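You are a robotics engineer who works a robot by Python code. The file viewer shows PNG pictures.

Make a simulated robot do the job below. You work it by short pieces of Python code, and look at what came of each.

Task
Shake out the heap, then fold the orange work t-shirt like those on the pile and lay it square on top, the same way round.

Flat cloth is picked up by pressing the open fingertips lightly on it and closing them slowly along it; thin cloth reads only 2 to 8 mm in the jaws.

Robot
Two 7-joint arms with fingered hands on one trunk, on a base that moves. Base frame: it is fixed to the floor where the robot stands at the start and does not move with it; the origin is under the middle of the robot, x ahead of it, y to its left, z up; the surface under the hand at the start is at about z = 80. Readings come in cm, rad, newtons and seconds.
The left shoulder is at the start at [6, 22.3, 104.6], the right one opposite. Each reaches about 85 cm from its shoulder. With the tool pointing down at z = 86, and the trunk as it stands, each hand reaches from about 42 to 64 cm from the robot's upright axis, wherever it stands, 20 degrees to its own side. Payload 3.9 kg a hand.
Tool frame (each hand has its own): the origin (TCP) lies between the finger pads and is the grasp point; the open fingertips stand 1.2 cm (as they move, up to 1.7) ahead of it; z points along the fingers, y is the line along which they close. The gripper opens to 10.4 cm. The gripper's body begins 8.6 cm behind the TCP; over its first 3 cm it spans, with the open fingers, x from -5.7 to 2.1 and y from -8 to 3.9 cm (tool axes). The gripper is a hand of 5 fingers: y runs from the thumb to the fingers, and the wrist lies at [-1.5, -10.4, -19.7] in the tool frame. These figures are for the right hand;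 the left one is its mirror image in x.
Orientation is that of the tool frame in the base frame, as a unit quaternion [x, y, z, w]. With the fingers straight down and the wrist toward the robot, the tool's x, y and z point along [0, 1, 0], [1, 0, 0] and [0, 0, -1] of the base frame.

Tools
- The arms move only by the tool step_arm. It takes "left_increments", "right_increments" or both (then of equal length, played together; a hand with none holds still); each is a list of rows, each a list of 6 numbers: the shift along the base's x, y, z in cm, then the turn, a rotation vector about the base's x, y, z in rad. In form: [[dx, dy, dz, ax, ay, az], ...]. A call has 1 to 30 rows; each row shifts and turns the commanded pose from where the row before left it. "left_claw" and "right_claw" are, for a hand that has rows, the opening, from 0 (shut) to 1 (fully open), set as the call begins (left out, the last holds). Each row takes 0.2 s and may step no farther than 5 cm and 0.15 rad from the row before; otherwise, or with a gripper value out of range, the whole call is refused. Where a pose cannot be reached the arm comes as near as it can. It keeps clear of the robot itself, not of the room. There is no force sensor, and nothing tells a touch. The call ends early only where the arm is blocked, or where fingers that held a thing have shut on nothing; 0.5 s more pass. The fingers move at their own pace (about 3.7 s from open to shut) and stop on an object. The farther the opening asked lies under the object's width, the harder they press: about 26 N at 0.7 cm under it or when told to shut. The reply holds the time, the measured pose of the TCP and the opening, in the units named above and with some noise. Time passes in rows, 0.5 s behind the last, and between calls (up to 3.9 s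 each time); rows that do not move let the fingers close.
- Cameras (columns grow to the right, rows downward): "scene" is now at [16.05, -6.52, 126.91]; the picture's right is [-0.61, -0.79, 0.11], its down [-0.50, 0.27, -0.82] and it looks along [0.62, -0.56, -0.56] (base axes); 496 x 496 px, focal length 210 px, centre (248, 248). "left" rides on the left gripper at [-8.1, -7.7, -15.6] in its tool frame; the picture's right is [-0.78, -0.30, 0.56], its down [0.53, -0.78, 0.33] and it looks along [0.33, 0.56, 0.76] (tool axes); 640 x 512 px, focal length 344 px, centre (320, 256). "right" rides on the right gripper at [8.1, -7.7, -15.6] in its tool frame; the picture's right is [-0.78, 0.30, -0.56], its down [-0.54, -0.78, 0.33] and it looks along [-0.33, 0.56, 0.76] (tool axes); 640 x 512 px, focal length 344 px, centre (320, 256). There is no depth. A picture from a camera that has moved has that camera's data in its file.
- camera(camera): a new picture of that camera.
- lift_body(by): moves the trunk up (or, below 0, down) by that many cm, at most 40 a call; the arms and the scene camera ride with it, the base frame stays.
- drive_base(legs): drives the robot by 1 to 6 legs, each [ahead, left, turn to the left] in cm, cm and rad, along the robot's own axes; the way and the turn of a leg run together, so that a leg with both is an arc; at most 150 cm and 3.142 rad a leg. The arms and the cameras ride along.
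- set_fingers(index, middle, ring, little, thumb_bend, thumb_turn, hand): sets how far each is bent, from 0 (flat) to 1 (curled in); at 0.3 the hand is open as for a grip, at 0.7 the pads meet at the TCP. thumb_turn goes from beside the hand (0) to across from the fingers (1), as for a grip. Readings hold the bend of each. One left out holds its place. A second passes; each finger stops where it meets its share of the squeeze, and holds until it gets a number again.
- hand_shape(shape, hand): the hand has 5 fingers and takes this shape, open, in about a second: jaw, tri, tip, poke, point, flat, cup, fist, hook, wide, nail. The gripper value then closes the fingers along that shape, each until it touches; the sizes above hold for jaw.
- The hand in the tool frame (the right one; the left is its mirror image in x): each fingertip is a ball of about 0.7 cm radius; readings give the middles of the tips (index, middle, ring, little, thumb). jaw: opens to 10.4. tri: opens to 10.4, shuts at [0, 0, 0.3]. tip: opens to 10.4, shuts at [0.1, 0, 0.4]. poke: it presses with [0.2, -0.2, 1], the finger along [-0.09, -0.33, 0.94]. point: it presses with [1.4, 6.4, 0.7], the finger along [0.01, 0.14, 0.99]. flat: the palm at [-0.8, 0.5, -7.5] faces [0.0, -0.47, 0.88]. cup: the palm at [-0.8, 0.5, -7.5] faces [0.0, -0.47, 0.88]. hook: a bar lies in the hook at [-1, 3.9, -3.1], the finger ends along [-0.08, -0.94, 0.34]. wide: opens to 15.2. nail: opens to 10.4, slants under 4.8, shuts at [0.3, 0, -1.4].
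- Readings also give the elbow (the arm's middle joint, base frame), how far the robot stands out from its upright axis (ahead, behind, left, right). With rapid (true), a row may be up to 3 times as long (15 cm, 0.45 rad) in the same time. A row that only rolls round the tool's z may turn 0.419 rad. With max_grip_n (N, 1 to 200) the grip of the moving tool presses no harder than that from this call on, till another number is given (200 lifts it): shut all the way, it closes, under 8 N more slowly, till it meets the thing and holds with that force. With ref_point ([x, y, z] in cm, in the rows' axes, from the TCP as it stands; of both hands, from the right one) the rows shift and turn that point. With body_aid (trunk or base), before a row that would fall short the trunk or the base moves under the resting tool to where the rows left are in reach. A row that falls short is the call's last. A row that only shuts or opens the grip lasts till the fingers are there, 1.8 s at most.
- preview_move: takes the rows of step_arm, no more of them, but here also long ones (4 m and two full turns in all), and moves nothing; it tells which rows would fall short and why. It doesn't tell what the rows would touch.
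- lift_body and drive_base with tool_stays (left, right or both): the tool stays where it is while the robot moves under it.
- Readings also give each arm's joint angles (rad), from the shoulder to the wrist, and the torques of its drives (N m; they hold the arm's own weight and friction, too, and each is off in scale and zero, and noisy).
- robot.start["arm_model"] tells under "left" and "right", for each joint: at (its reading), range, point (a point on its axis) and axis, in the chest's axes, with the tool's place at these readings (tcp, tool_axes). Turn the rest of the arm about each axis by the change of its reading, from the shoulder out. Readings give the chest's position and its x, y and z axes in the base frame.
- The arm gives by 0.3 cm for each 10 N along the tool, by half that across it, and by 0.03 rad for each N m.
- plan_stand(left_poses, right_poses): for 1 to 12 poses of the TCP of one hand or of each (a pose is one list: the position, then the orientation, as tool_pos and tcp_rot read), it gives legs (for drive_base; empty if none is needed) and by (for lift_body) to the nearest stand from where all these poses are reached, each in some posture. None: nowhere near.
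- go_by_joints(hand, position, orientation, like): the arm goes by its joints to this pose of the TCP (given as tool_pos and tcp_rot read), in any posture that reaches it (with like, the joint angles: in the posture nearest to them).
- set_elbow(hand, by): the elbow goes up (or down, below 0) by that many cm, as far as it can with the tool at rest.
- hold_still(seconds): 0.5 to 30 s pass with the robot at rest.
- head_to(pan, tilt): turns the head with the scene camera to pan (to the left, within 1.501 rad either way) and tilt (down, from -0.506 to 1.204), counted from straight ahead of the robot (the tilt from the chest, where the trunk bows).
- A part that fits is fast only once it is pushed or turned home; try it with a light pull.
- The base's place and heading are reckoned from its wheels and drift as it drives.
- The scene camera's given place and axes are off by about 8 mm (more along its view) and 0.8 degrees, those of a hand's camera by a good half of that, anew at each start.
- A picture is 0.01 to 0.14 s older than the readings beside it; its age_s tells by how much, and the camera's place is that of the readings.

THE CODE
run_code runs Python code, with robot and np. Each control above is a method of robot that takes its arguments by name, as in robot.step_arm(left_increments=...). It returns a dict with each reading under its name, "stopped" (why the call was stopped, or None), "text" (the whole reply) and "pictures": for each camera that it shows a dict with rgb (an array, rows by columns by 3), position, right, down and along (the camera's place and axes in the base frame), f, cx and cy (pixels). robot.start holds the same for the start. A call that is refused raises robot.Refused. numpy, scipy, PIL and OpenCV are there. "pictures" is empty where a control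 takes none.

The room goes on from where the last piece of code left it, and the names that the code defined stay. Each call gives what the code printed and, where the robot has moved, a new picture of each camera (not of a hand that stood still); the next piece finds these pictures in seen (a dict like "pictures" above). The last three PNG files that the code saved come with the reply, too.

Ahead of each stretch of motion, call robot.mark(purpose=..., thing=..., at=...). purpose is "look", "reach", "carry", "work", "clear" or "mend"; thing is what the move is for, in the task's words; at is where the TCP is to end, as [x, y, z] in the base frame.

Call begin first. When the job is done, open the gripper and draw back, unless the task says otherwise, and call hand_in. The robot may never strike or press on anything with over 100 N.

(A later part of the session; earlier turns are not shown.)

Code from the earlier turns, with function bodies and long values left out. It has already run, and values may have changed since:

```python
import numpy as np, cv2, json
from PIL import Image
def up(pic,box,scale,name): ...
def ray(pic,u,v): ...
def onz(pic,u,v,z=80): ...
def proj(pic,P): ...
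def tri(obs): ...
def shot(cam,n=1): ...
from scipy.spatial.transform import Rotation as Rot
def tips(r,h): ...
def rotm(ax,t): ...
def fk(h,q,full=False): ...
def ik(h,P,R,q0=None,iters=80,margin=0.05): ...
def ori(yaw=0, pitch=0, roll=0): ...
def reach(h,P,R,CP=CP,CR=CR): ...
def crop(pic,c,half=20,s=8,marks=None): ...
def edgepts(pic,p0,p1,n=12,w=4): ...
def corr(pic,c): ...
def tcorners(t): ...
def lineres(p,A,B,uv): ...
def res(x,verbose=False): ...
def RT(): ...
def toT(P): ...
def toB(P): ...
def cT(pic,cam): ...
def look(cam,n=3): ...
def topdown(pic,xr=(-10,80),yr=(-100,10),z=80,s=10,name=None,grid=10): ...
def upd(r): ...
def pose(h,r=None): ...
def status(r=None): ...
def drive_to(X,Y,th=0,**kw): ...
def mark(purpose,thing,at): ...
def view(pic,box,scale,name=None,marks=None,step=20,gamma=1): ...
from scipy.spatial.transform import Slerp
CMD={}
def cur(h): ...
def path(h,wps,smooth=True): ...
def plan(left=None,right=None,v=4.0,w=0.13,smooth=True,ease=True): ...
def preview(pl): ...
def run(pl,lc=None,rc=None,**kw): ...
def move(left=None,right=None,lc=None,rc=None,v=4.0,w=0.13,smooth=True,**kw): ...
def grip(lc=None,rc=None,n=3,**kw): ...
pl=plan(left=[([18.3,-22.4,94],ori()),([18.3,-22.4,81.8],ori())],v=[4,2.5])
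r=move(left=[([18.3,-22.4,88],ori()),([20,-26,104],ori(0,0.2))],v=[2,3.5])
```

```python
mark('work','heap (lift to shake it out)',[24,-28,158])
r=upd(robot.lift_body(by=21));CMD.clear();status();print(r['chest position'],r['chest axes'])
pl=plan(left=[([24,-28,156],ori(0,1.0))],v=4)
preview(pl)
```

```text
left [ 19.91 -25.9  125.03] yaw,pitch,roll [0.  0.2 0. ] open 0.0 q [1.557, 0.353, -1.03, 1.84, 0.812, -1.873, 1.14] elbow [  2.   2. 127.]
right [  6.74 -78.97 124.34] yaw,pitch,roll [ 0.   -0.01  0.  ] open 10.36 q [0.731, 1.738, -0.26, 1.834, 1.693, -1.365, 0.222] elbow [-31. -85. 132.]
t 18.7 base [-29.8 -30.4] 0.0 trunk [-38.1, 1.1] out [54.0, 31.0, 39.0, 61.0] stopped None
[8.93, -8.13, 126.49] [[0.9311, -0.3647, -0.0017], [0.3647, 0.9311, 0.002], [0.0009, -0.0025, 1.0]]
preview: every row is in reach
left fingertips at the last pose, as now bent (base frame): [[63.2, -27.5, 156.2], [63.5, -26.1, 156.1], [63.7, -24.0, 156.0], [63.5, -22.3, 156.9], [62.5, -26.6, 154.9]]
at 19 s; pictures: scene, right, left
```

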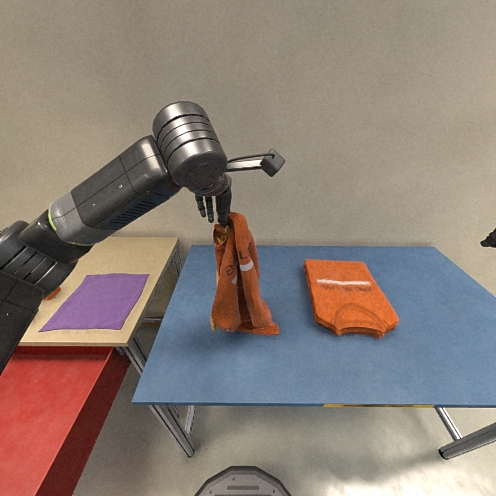

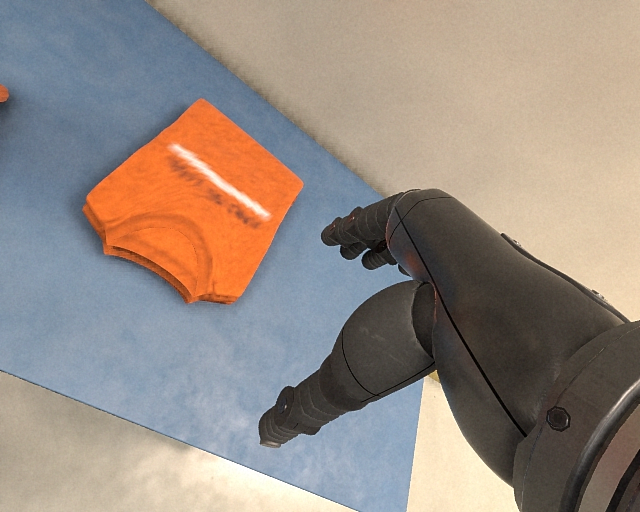

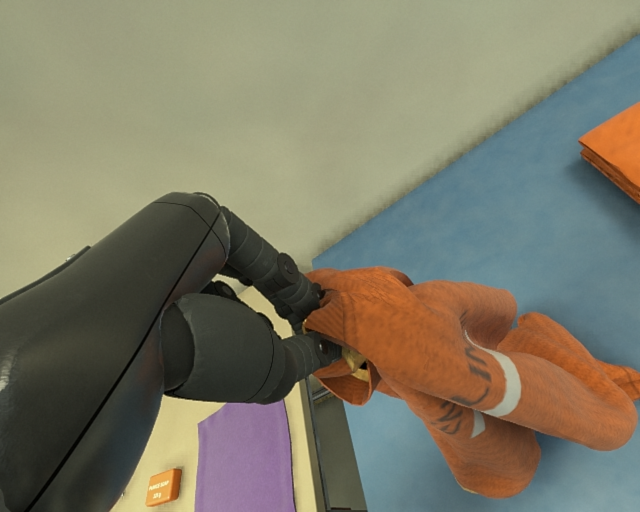

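```python
r=run(pl);status();print(r['left_fingertips'])
C={k:look(k) for k in ('scene','left')}
view(C['scene'],(150,40,330,360),3.5,'a.png',gamma=.8)
```

```text
left [ 24.03 -28.   156.06] yaw,pitch,roll [-0.01  1.    0.01] open 0.0 q [1.993, 0.257, -1.051, 1.569, 0.428, -1.527, 0.993] elbow [ -0.  -1. 141.]
right [  6.71 -78.94 124.38] yaw,pitch,roll [ 0.   -0.01  0.  ] open 10.36 q [0.735, 1.742, -0.271, 1.84, 1.695, -1.358, 0.223] elbow [-31. -85. 132.]
t 23.2 base [-29.8 -30.4] 0.0 trunk [-38.1, 1.1] out [56.0, 31.0, 36.0, 61.0] stopped None
[[-0.72, 0.54, 0.44], [0.65, 0.26, 0.39], [2.7, -0.07, 0.07], [4.29, 0.19, -1.2], [-0.06, -1.03, 0.43]]
at 24 s; pictures: scene, left, a.png
```

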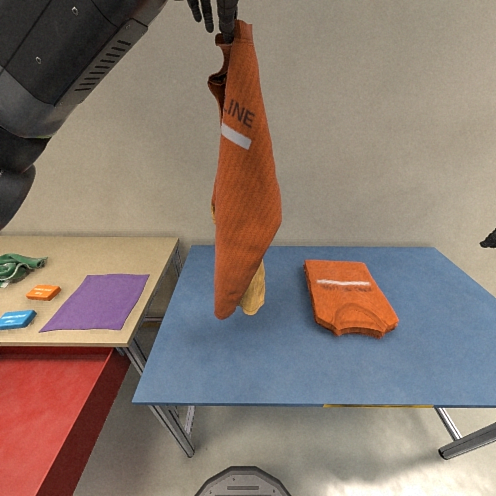

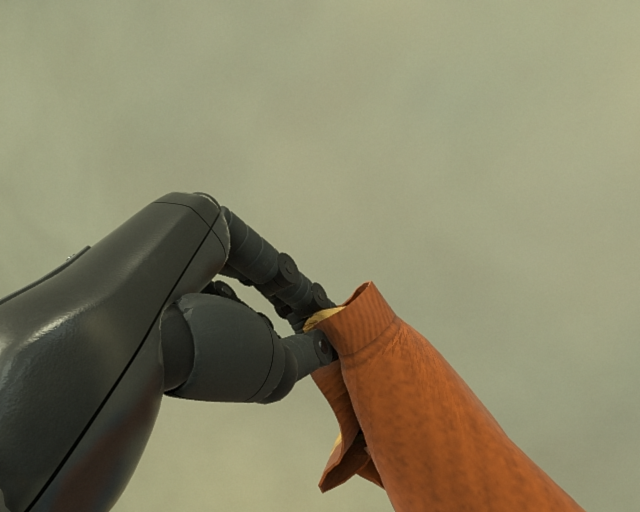

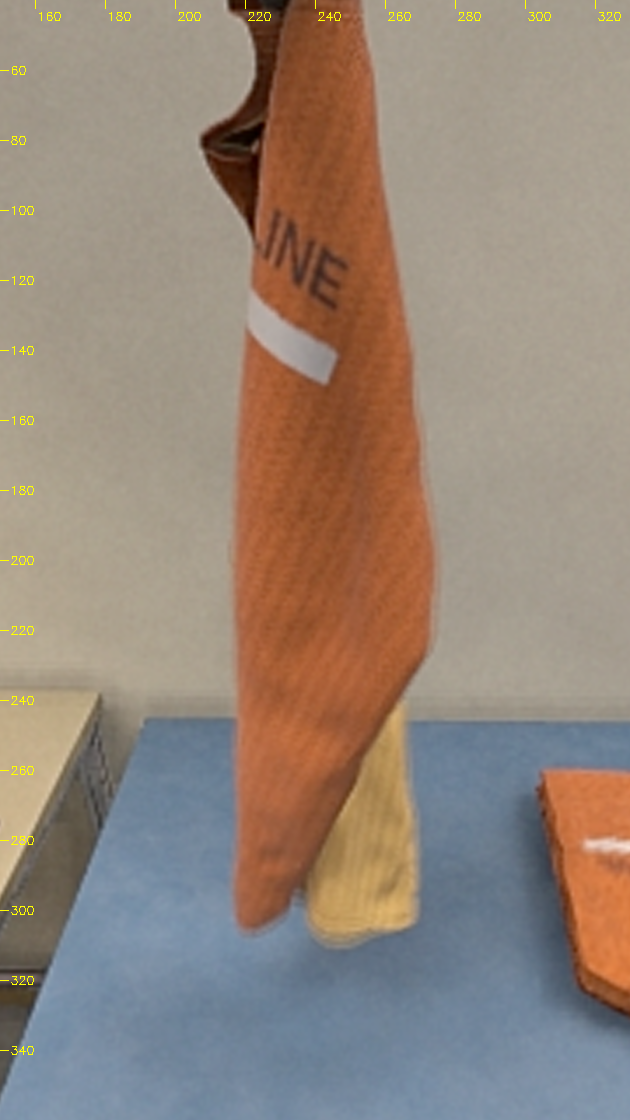

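```python
C={k:look(k,1) for k in ('scene','left','right')}
a=view(C['scene'],(170,0,310,170),6,gamma=.65);b=view(C['scene'],(170,160,310,330),6,gamma=.65)
Image.fromarray(np.hstack([a,b])).save('a.png')
view(C['left'],(260,260,600,512),3.5,'b.png',gamma=.7)
def onx(pic,u,v,X):
    o,d=ray(pic,u,v);return (o+d*(X-o[0])/d[0]).round(1)
print(C['scene']['position'])
for uv in [(240,22),(208,82),(228,318),(280,222),(255,313)]:print(uv,onx(C['scene'],*uv,24))
```

```text
[-21.52990195 -31.41130706 147.84034181]
(240, 22) [ 24.  -30.  156.6]
(208, 82) [ 24.  -24.5 149.5]
(228, 318) [ 24.  -24.7  83.8]
(280, 222) [ 24.  -39.3 122.5]
(255, 313) [ 24.  -34.2  86.7]
at 27 s; pictures: a.png, b.png
```

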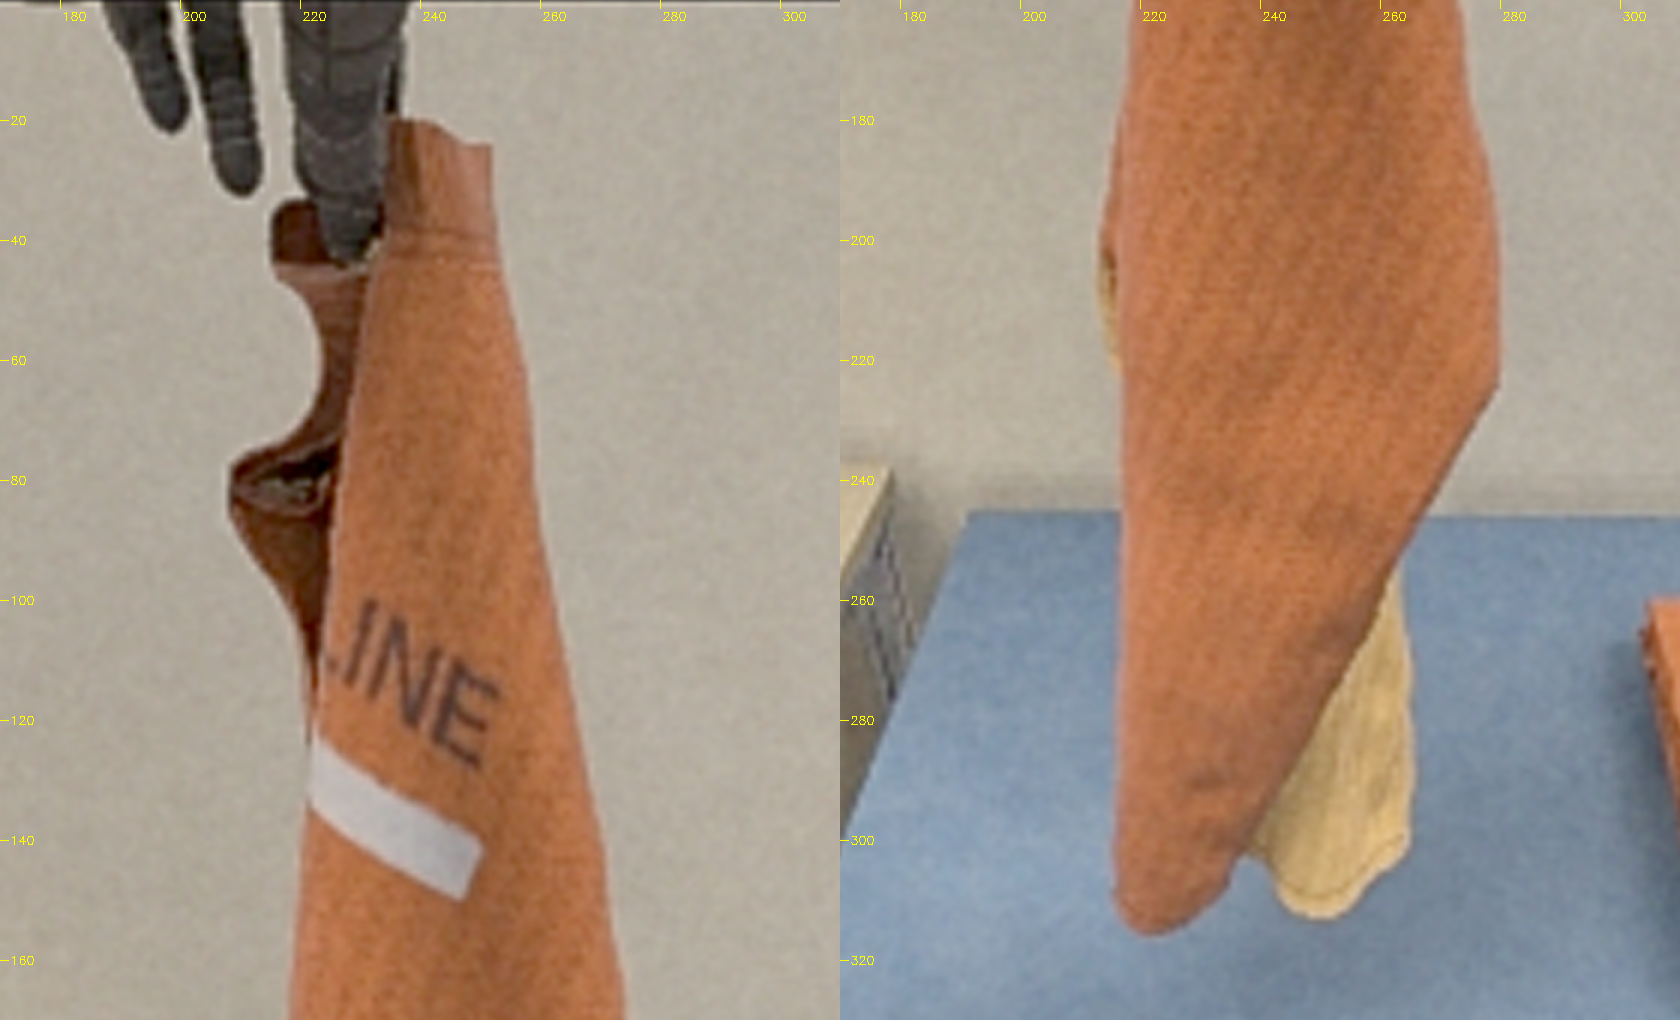

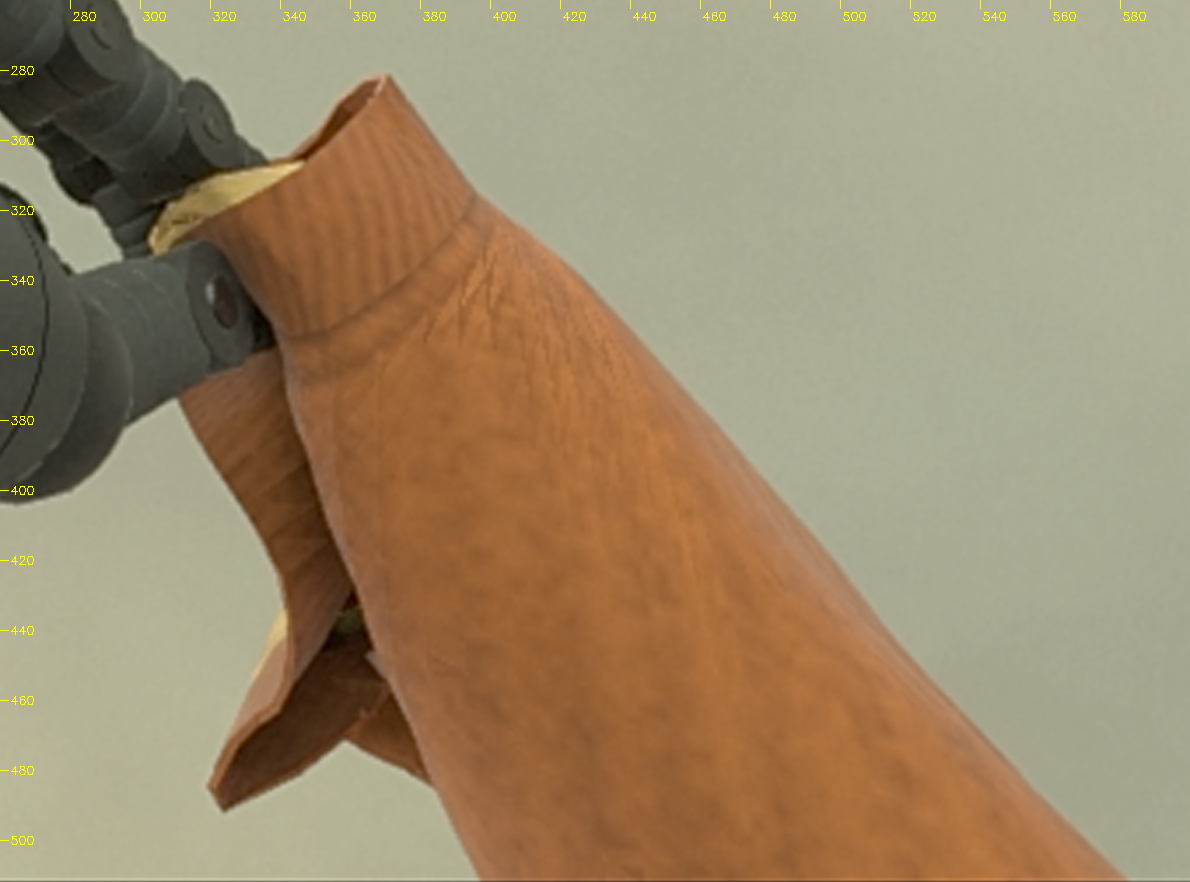

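```python
pl=plan(left=[([22,-27,156],ori(-1.3,1.0))],right=[([16,-60,143],ori(1.1,0.9))],v=4,w=0.11)
preview(pl)
```

```text
preview: every row is in reach
left fingertips at the last pose, as now bent (base frame): [[60.5, -25.5, 156.2], [61.9, -25.5, 156.1], [63.9, -25.1, 156.0], [65.5, -24.4, 156.9], [61.2, -24.7, 155.0]]
right fingertips at the last pose, as now bent (base frame): [[46.1, -50.3, 147.5], [47.3, -51.4, 147.5], [48.2, -52.9, 147.8], [48.0, -55.1, 148.8], [41.1, -55.6, 138.4]]
at 27 s; pictures: scene
```

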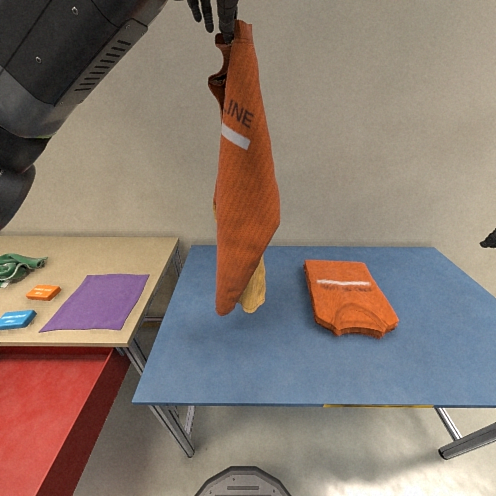

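```python
mark('reach','free shoulder of the t-shirt',[16,-60,143])
r=run(pl);status()
C1={k:look(k,1) for k in ('scene','left','right')}
a=view(C1['scene'],(170,0,310,170),6,gamma=.65);b=view(C1['scene'],(170,160,310,330),6,gamma=.65)
Image.fromarray(np.hstack([a,b])).save('a.png')
```

```text
left [ 22.02 -26.91 156.04] yaw,pitch,roll [-1.31  1.    0.  ] open 0.0 q [1.716, 0.332, -0.506, 1.087, 1.899, -1.127, -0.435] elbow [  2.   2. 133.]
right [ 16.01 -59.87 143.05] yaw,pitch,roll [ 1.1  0.9 -0. ] open 10.36 q [1.23, 0.93, -0.168, 1.456, 2.089, -1.346, -0.492] elbow [-10. -79. 122.]
t 31.0 base [-29.8 -30.4] 0.0 trunk [-38.1, 1.1] out [57.0, 31.0, 39.0, 56.0] stopped None
at 31 s; pictures: scene, right, left, a.png
```

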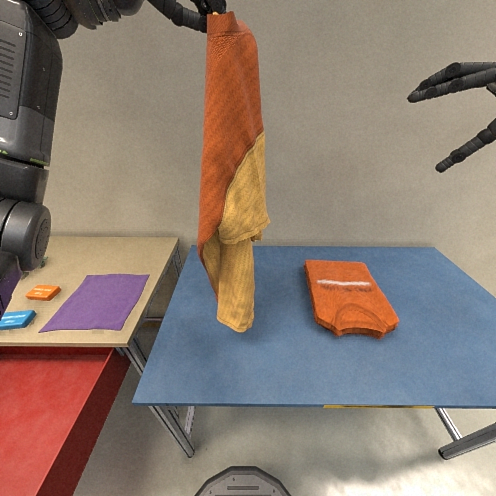

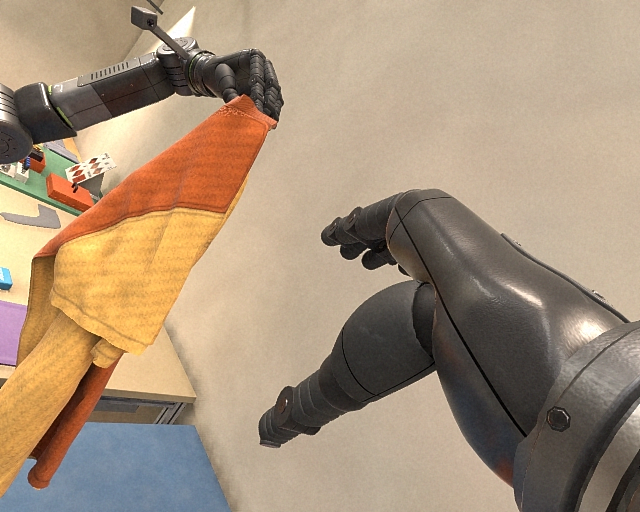

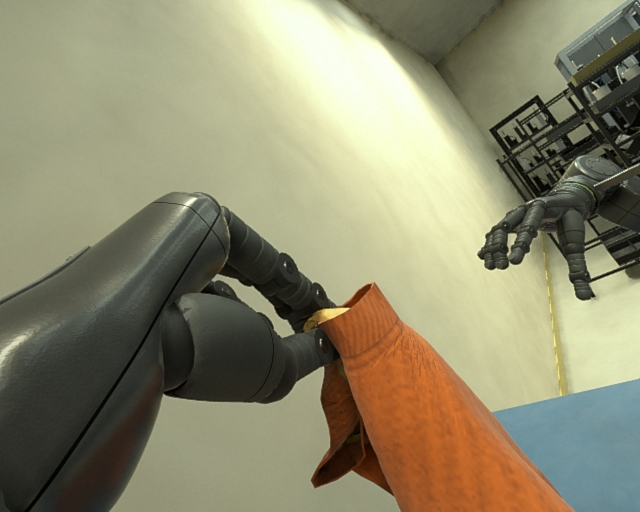

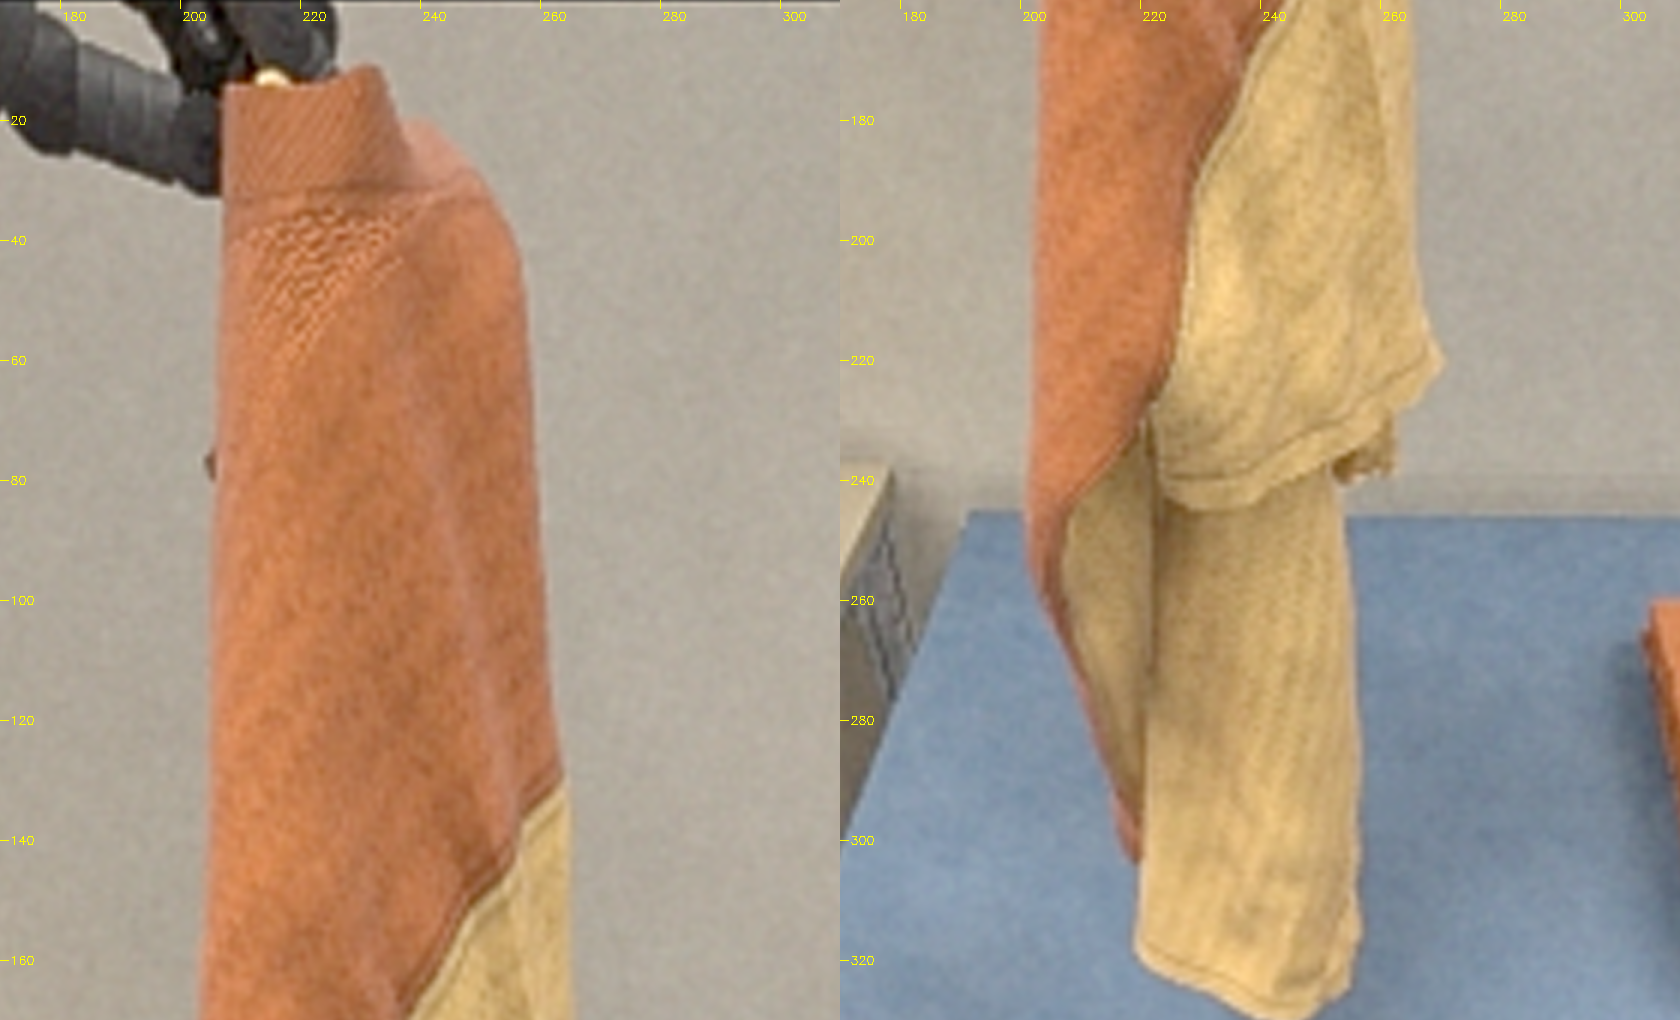

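```python
def virt(pic,target,f=900,size=(700,1100),name=None,gamma=1,marks=None):
    """upright virtual camera at same centre looking at target"""
    a=np.array(target,float)-pic['position'];a/=np.linalg.norm(a)
    rgt=np.cross(a,[0,0,1]);rgt/=np.linalg.norm(rgt);dn=np.cross(a,rgt)
    W,H=size;u,v=np.meshgrid(np.arange(W)+.5,np.arange(H)+.5)
    D=a+((u-W/2)/f)[...,None]*rgt+((v-H/2)/f)[...,None]*dn
    uv=proj(pic,pic['position']+D).astype(np.float32)-.5;uv[D@pic['along']<=0]=-9
    g=pic['rgb'] if gamma==1 else (255*(pic['rgb']/255.)**gamma).astype(np.uint8)
    p=dict(position=pic['position'],right=rgt,down=dn,along=a,f=f,cx=W/2,cy=H/2,rgb=cv2.remap(g,uv[...,0],uv[...,1],cv2.INTER_CUBIC))
    im=view(p,(0,0,W,H),1,name,marks,step=100)
    return p,im
Cr=look('right',1);Cs=look('scene',1)
vr,a=virt(Cr,[22,-27,130],700,(600,1200));vs,b=virt(Cs,[22,-27,130],700,(600,1200),gamma=.75)
Image.fromarray(np.hstack([a,b])).save('a.png');print(Cr['position'])
```

```text
[  1.07152729 -71.79037365 146.34218191]
at 33 s; pictures: a.png
```

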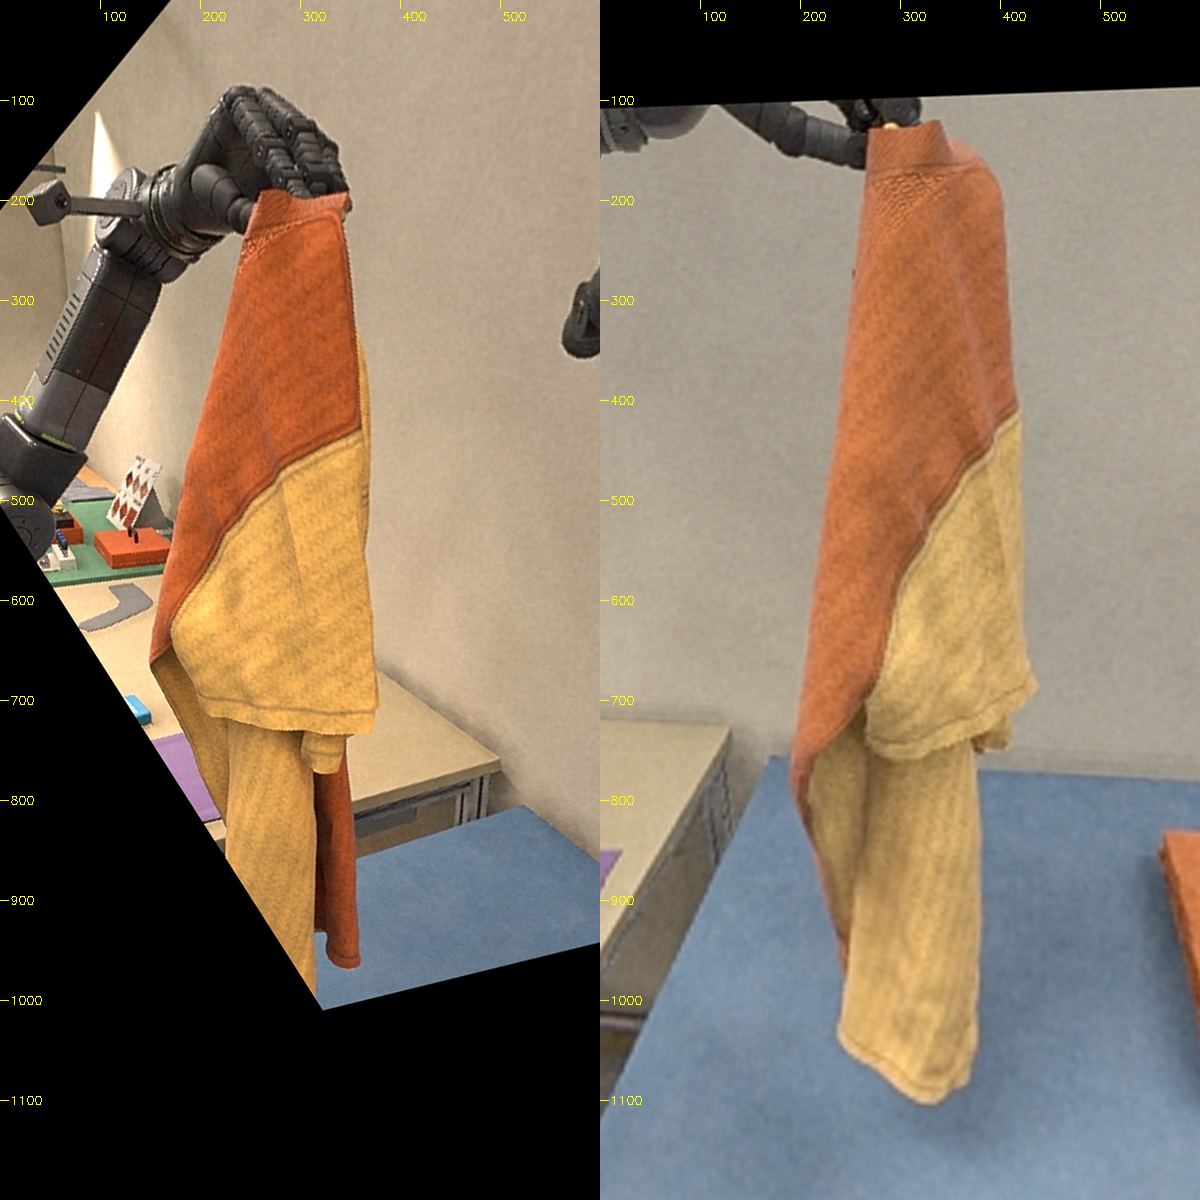

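```python
print('L shoulder end',tri([(vr,360,430),(vs,418,412)]))
print('L neck',tri([(vr,343,210),(vs,378,165)]))
print('cuff top',tri([(vr,378,708),(vs,437,688)]))
print('cuff low',tri([(vr,205,715),(vs,272,745)]))
print('armpit',tri([(vr,170,628),(vs,287,640)]))
print('R cuff',tri([(vr,338,770),(vs,410,748)]))
print('spike',tri([(C1['left'],315,486),(C1['scene'],204.5,77.5)]))
for tgt in [([14,-27,156],ori(-2.2,1.0)),([10,-30,156],ori(-2.4,0.9)),([14,-30,152],ori(-2.4,0.7))]:
    preview(plan(left=[tgt]))
```

```text
L shoulder end (array([ 22.64, -34.1 , 142.58]), array([0.25, 0.25]))
L neck (array([ 22.83, -31.15, 155.21]), array([0.06, 0.06]))
cuff top (array([ 22.91, -36.43, 124.3 ]), array([0.91, 0.91]))
cuff low (array([ 14.86, -26.12, 122.39]), array([0.71, 0.71]))
armpit (array([ 12.34, -27.45, 130.53]), array([1.03, 1.03]))
R cuff (array([ 21.09, -34.81, 119.78]), array([0.36, 0.36]))
spike (array([ 24.68, -23.7 , 150.  ]), array([0.07, 0.07]))
preview: left hand would fall short: row 6, 7, 8 (row 6: the arm is stretched; short by 0.4 cm and 0.052 rad; no clear posture reaches the last pose from here; it does with the base 10.0 cm ahead and 0.0 to the left; it does with the tool turned by [-0.244, -0.157, 0.436] rad about the base axes; with body_aid the robot looks for a place from which the rows are in reach)
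left fingertips at the last pose, as now bent (base frame): [[52.9, -21.7, 156.2], [53.8, -22.8, 156.1], [55.3, -24.2, 156.0], [56.8, -25.0, 156.9], [53.9, -21.7, 155.0]]
preview: left hand would fall short: row 7, 8, 9, 10 (row 7: the arm is stretched; short by 0.9 cm and 0.087 rad; no clear posture reaches the last pose from here; it does with the base 10.0 cm ahead and 0.0 to the left; it does with the tool turned by [-0.297, -0.122, 0.401] rad about the base axes; with body_aid the robot looks for a place from which the rows are in reach)
left fingertips at the last pose, as now bent (base frame): [[48.1, -22.9, 156.2], [48.8, -24.1, 156.1], [50.0, -25.8, 156.0], [51.2, -26.9, 157.0], [49.2, -23.0, 155.1]]
preview: left hand would fall short: row 6, 7, 8, 9, 10 (row 6: joint 4 at its end (1 is at the shoulder); short by 0.8 cm and 0.122 rad; no clear posture reaches the last pose from here; it does with the base 20.0 cm ahead and 0.0 to the left; with body_aid the robot looks for a place from which the rows are in reach)
left fingertips at the last pose, as now bent (base frame): [[51.8, -24.4, 152.1], [52.5, -25.6, 152.0], [53.7, -27.3, 152.1], [54.8, -28.5, 153.2], [53.1, -24.4, 151.2]]
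at 33 s; pictures: scene
```

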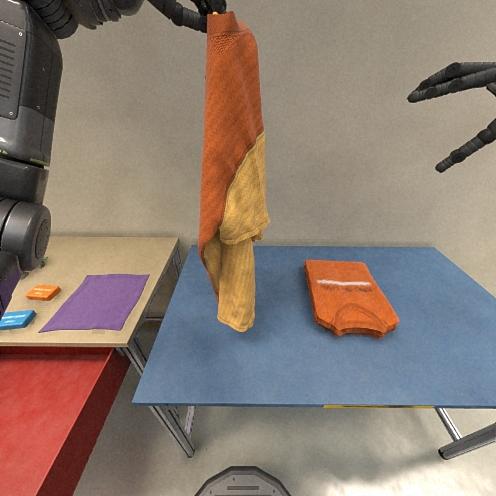

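```python
def shake_pose(h,yaw,tilt=0):
    # hand horizontal pointing along yaw, closing direction horizontal, index on top; tilt>0 points fingers down
    z=np.array([np.cos(yaw)*np.cos(tilt),np.sin(yaw)*np.cos(tilt),-np.sin(tilt)])
    y=np.array([np.sin(yaw),-np.cos(yaw),0])*(1 if h=='right' else -1)
    return np.stack([np.cross(y,z),y,z],1)
print(shake_pose('right',np.pi/2).round(2))
pl=plan(left=[([19,-24,156],ori(-1.9,0.9))],right=[([22,-50,140],shake_pose('right',1.65,0.3))],v=4,w=0.12)
r=preview(pl)
```

```text
[[ 0.  1.  0.]
 [ 0. -0.  1.]
 [ 1.  0. -0.]]
preview: left hand would fall short: row 10 (row 10: the arm is stretched; short by 0.3 cm and 0.052 rad; no clear posture reaches the last pose from here; it does with the base 10.0 cm ahead and 0.0 to the left; it does with the tool turned by [-0.209, -0.244, 0.401] rad about the base axes; with body_aid the robot looks for a place from which the rows are in reach)
left fingertips at the last pose, as now bent (base frame): [[58.6, -21.1, 156.2], [59.8, -21.9, 156.1], [61.6, -22.8, 156.0], [63.3, -23.2, 157.0], [59.6, -20.7, 155.1]]
right fingertips at the last pose, as now bent (base frame): [[58.6, -47.4, 140.6], [58.6, -47.8, 139.0], [58.3, -48.7, 137.5], [57.5, -50.8, 136.6], [47.3, -44.3, 140.0]]
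at 33 s; pictures: scene
```

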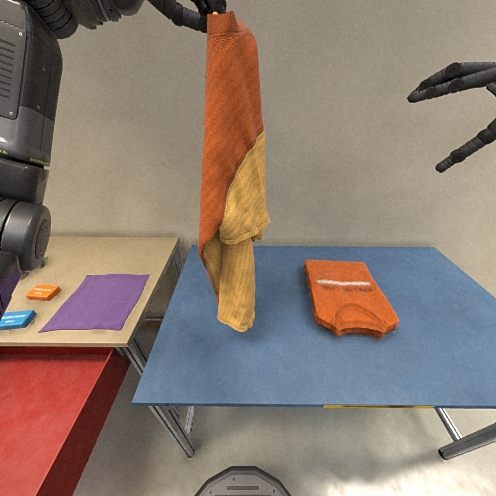

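```python
pl=plan(left=[([15,-22,155],ori(-1.9,0.9))],right=[([20,-48,140],shake_pose('right',1.65,0.3))],v=4,w=0.12)
r=preview(pl)
if 'every row' in r['text']:
    mark('reach','free shoulder of the t-shirt',[20,-48,140])
    r=run(pl);status()
    Cs=look('scene',1);Cr=look('right',1)
    vr,a=virt(Cr,[15,-24,137],750,(650,1100));vs,b=virt(Cs,[15,-24,137],700,(650,1100),gamma=.75)
    Image.fromarray(np.hstack([a,b])).save('a.png');print(Cr['position'])
```

```text
preview: every row is in reach
left fingertips at the last pose, as now bent (base frame): [[55.5, -17.8, 155.2], [56.7, -18.5, 155.1], [58.6, -19.4, 155.1], [60.3, -19.8, 156.0], [56.6, -17.3, 154.1]]
right fingertips at the last pose, as now bent (base frame): [[57.5, -44.8, 140.6], [57.5, -45.2, 139.0], [57.2, -46.1, 137.5], [56.4, -48.2, 136.6], [46.2, -41.6, 140.0]]
left [ 14.95 -22.   155.18] yaw,pitch,roll [-1.91  0.9  -0.  ] open 0.0 q [1.904, 0.19, -0.367, 0.503, 2.211, -1.822, -0.747] elbow [  1.  -2. 139.]
right [ 20.03 -47.8  140.13] yaw,pitch,roll [0.08 0.   1.27] open 10.36 q [1.332, 0.913, -0.586, 1.627, 1.868, -1.093, 1.065] elbow [ -8. -78. 123.]
t 36.6 base [-29.8 -30.4] 0.0 trunk [-38.1, 1.1] out [60.0, 31.0, 34.0, 55.0] stopped None
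[ 12.86034062 -61.09127753 152.28449204]
at 37 s; pictures: scene, right, left, a.png
```

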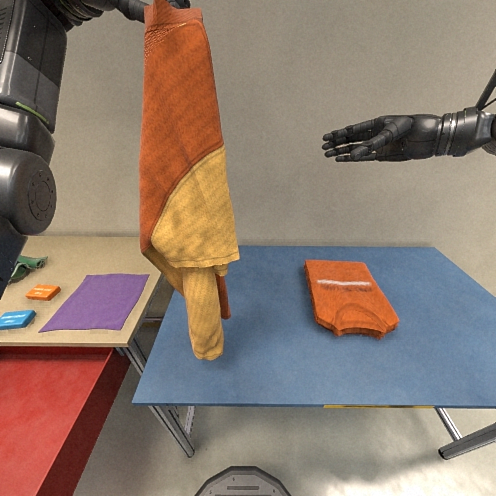

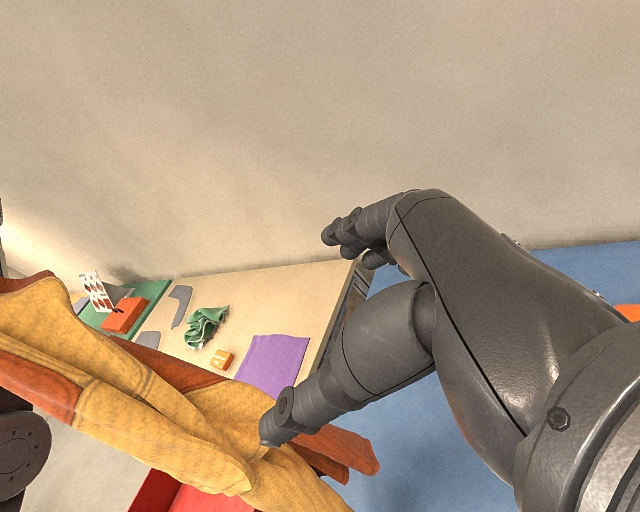

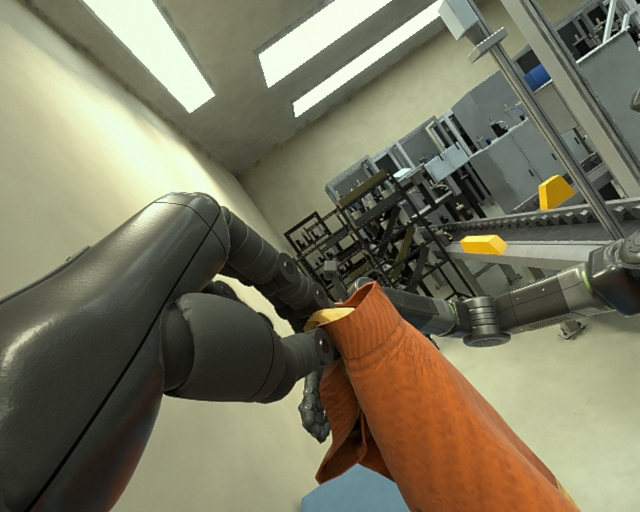

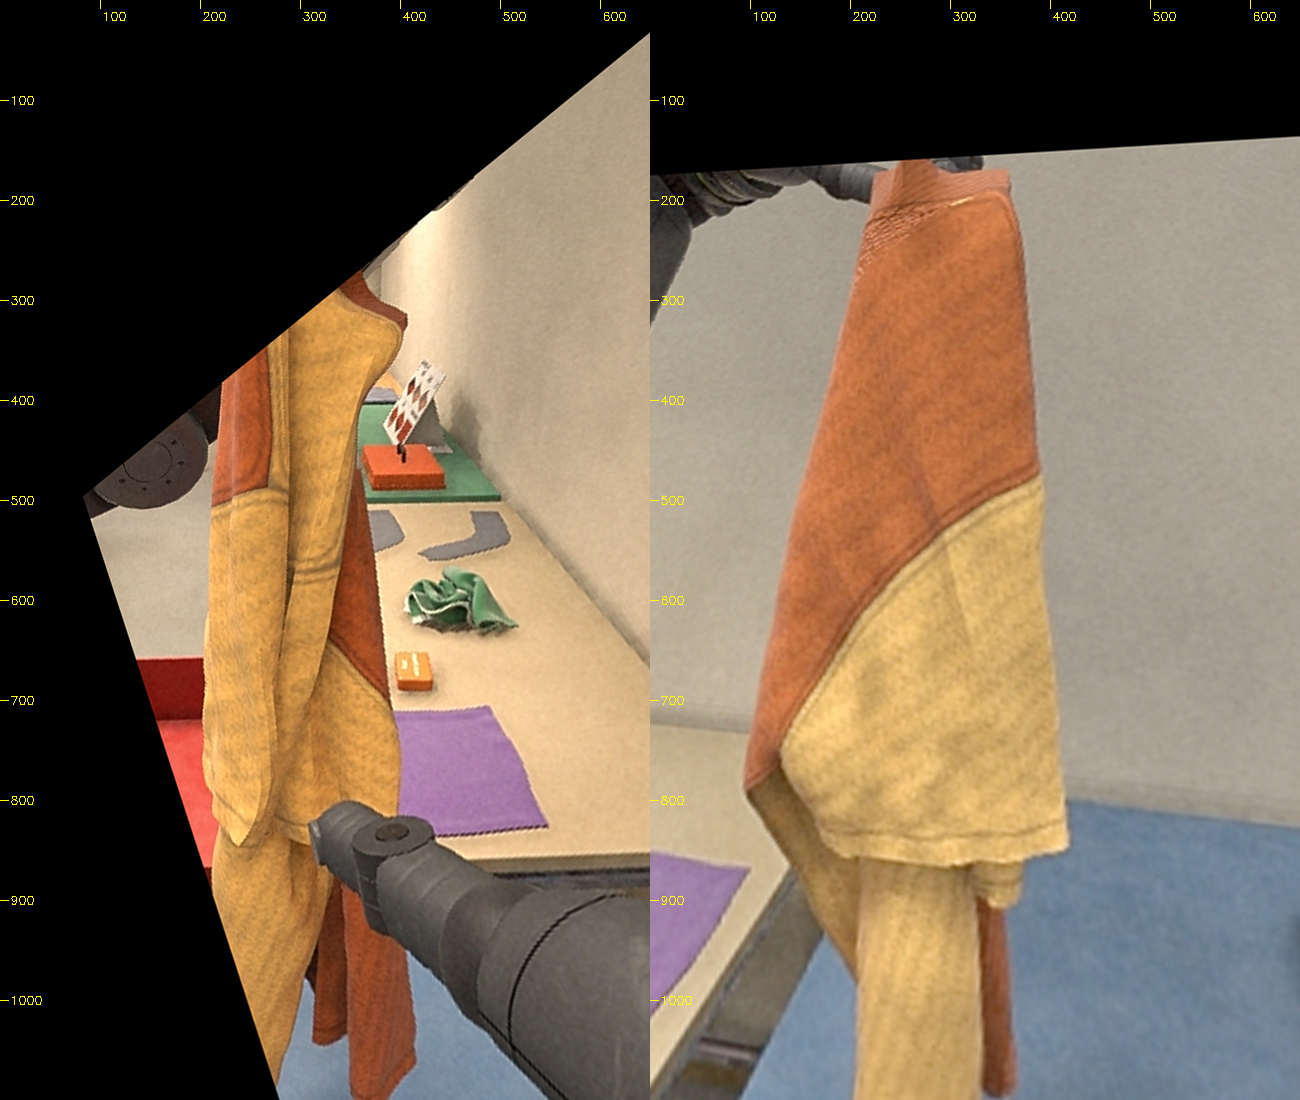

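```python
Cl=look('left',1);Cr=look('right',1);Cs=look('scene',1)
a=view(Cl,(270,330,430,512),5,gamma=.6)
vr,b=virt(Cr,[18,-26,143],1500,(800,910),gamma=.8)
Image.fromarray(np.hstack([a,b])).save('a.png')
print(Cl['position'])
```

```text
[ 12.5661185   -4.31427696 158.9106235 ]
at 38 s; pictures: a.png
```

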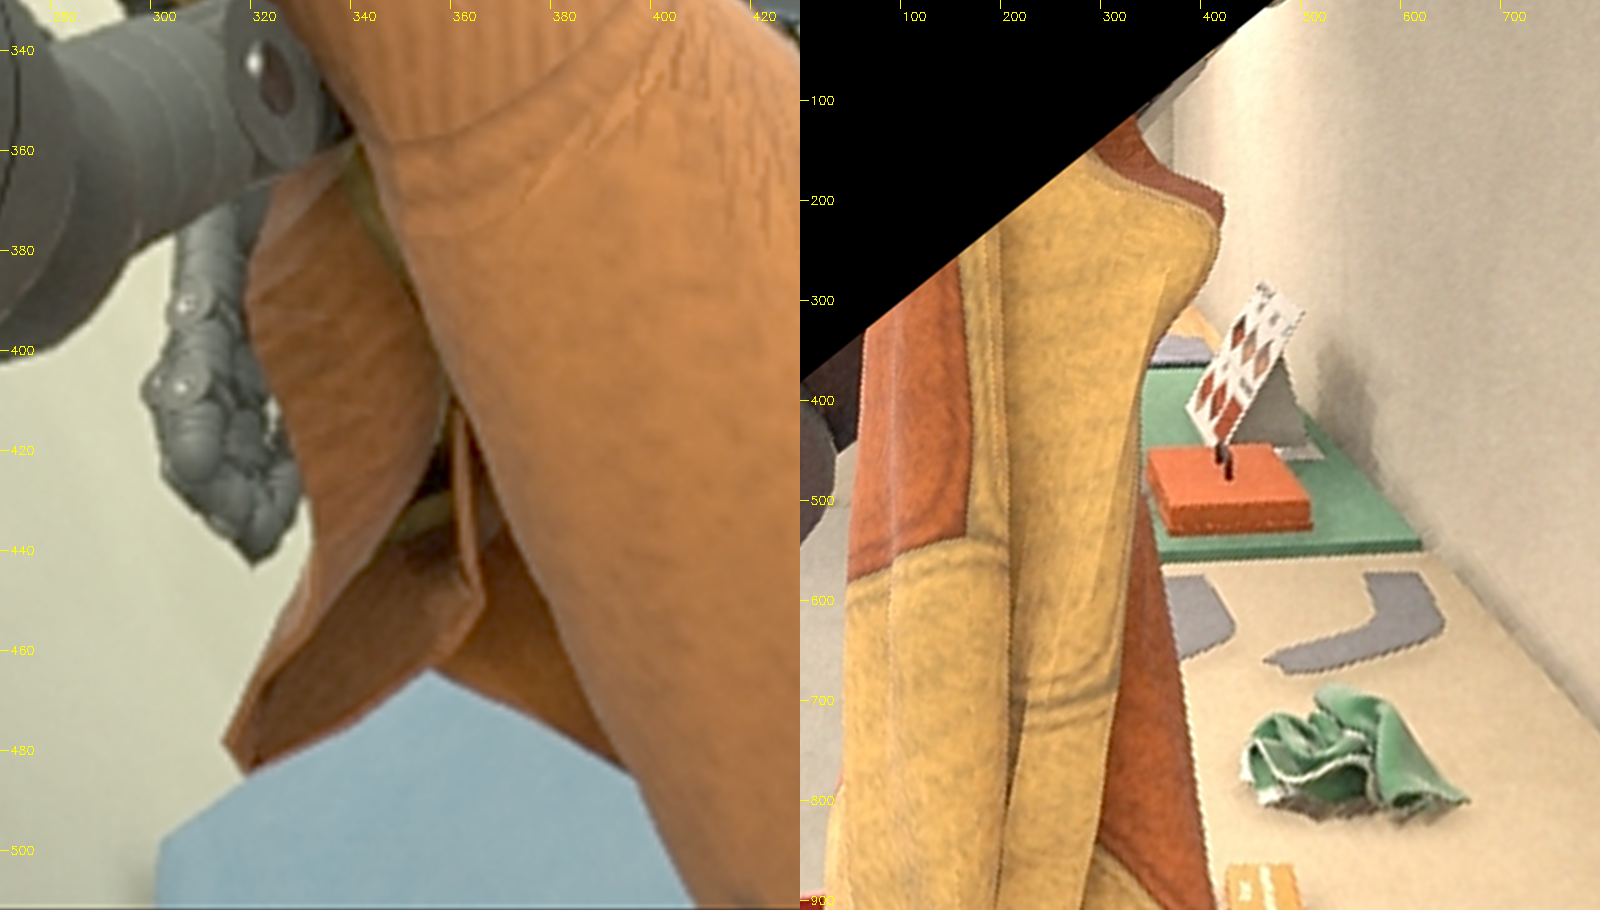

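```python
Cs=look('scene',1);Cr=look('right',1)
vr,a=virt(Cr,[12,-27,132],1300,(700,900),gamma=.9);vs,b=virt(Cs,[12,-27,132],1000,(700,900),gamma=.75)
Image.fromarray(np.hstack([a,b])).save('a.png')
```

```text
at 38 s; pictures: a.png
```

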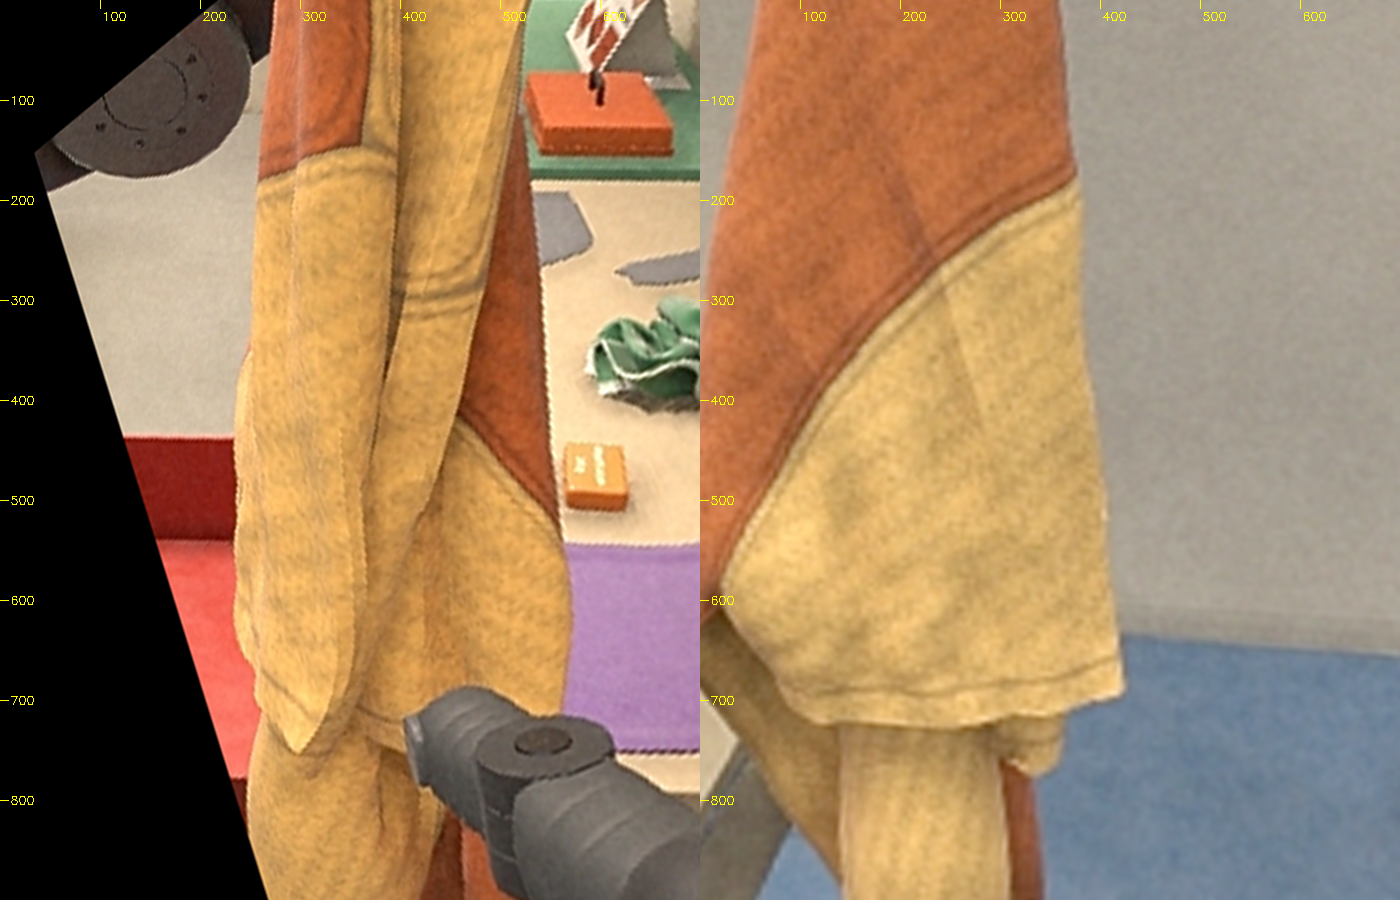

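```python
e0=tri([(vr,358,147),(vs,377,178)]);e1=tri([(vr,300,753),(vs,424,692)]);print(e0,e1)
def ony(pic,u,v,Y):
    o,d=ray(pic,u,v);return (o+d*(Y-o[1])/d[1]).round(1)
for uv in [(255,470),(360,470),(400,470),(440,470)]: print(uv,ony(vr,*uv,-29))
print('R cuff', ony(vs,360,765,-28), onx(vs,360,765,12))
```

```text
(array([ 12.24, -27.89, 141.8 ]), array([0.07, 0.07])) (array([ 10.44, -30.11, 122.4 ]), array([0.05, 0.05]))
(255, 470) [  9.3 -29.  132.5]
(360, 470) [ 12.3 -29.  132.5]
(400, 470) [ 13.5 -29.  132.5]
(440, 470) [ 14.7 -29.  132.6]
R cuff [  7.1 -28.  121.4] [ 12.  -27.4 116.9]
at 38 s; pictures: none, as the robot has not moved
```

```python
Rg=shake_pose('right',1.6,0.12)
pl=plan(right=[([11.5,-36,133],Rg),([10.8,-27.6,132.5],Rg)],v=[4,2.2])
r=preview(pl)
if 'every row' in r['text']:
    mark('reach','sleeve of the t-shirt',[10.8,-27.6,132.5])
    r=run(pl,rc=0.52);status()
    Cs=look('scene',1);Cr=look('right',1)
    vr,a=virt(Cr,[11,-27,132],700,(700,700),gamma=.9);vs,b=virt(Cs,[11,-27,132],1000,(700,700),gamma=.75)
    Image.fromarray(np.hstack([a,b])).save('a.png')
```

```text
preview: every row is in reach
right fingertips at the last pose, as now bent (base frame): [[56.3, -22.8, 133.2], [56.4, -23.0, 131.5], [56.2, -23.5, 129.9], [55.3, -25.4, 128.6], [45.2, -19.0, 132.6]]
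left [ 14.96 -21.87 155.16] yaw,pitch,roll [-1.91  0.9  -0.  ] open 0.0 q [1.904, 0.19, -0.367, 0.501, 2.211, -1.822, -0.747] elbow [  1.  -2. 139.]
right [ 10.86 -27.4  132.59] yaw,pitch,roll [0.03 0.01 1.45] open 5.35 q [1.121, 0.674, -0.777, 2.25, 0.904, -0.834, 2.047] elbow [ -5. -72. 116.]
t 40.8 base [-29.8 -30.3] 0.0 trunk [-38.1, 1.1] out [60.0, 31.0, 34.0, 49.0] stopped None
at 41 s; pictures: scene, right, a.png
```

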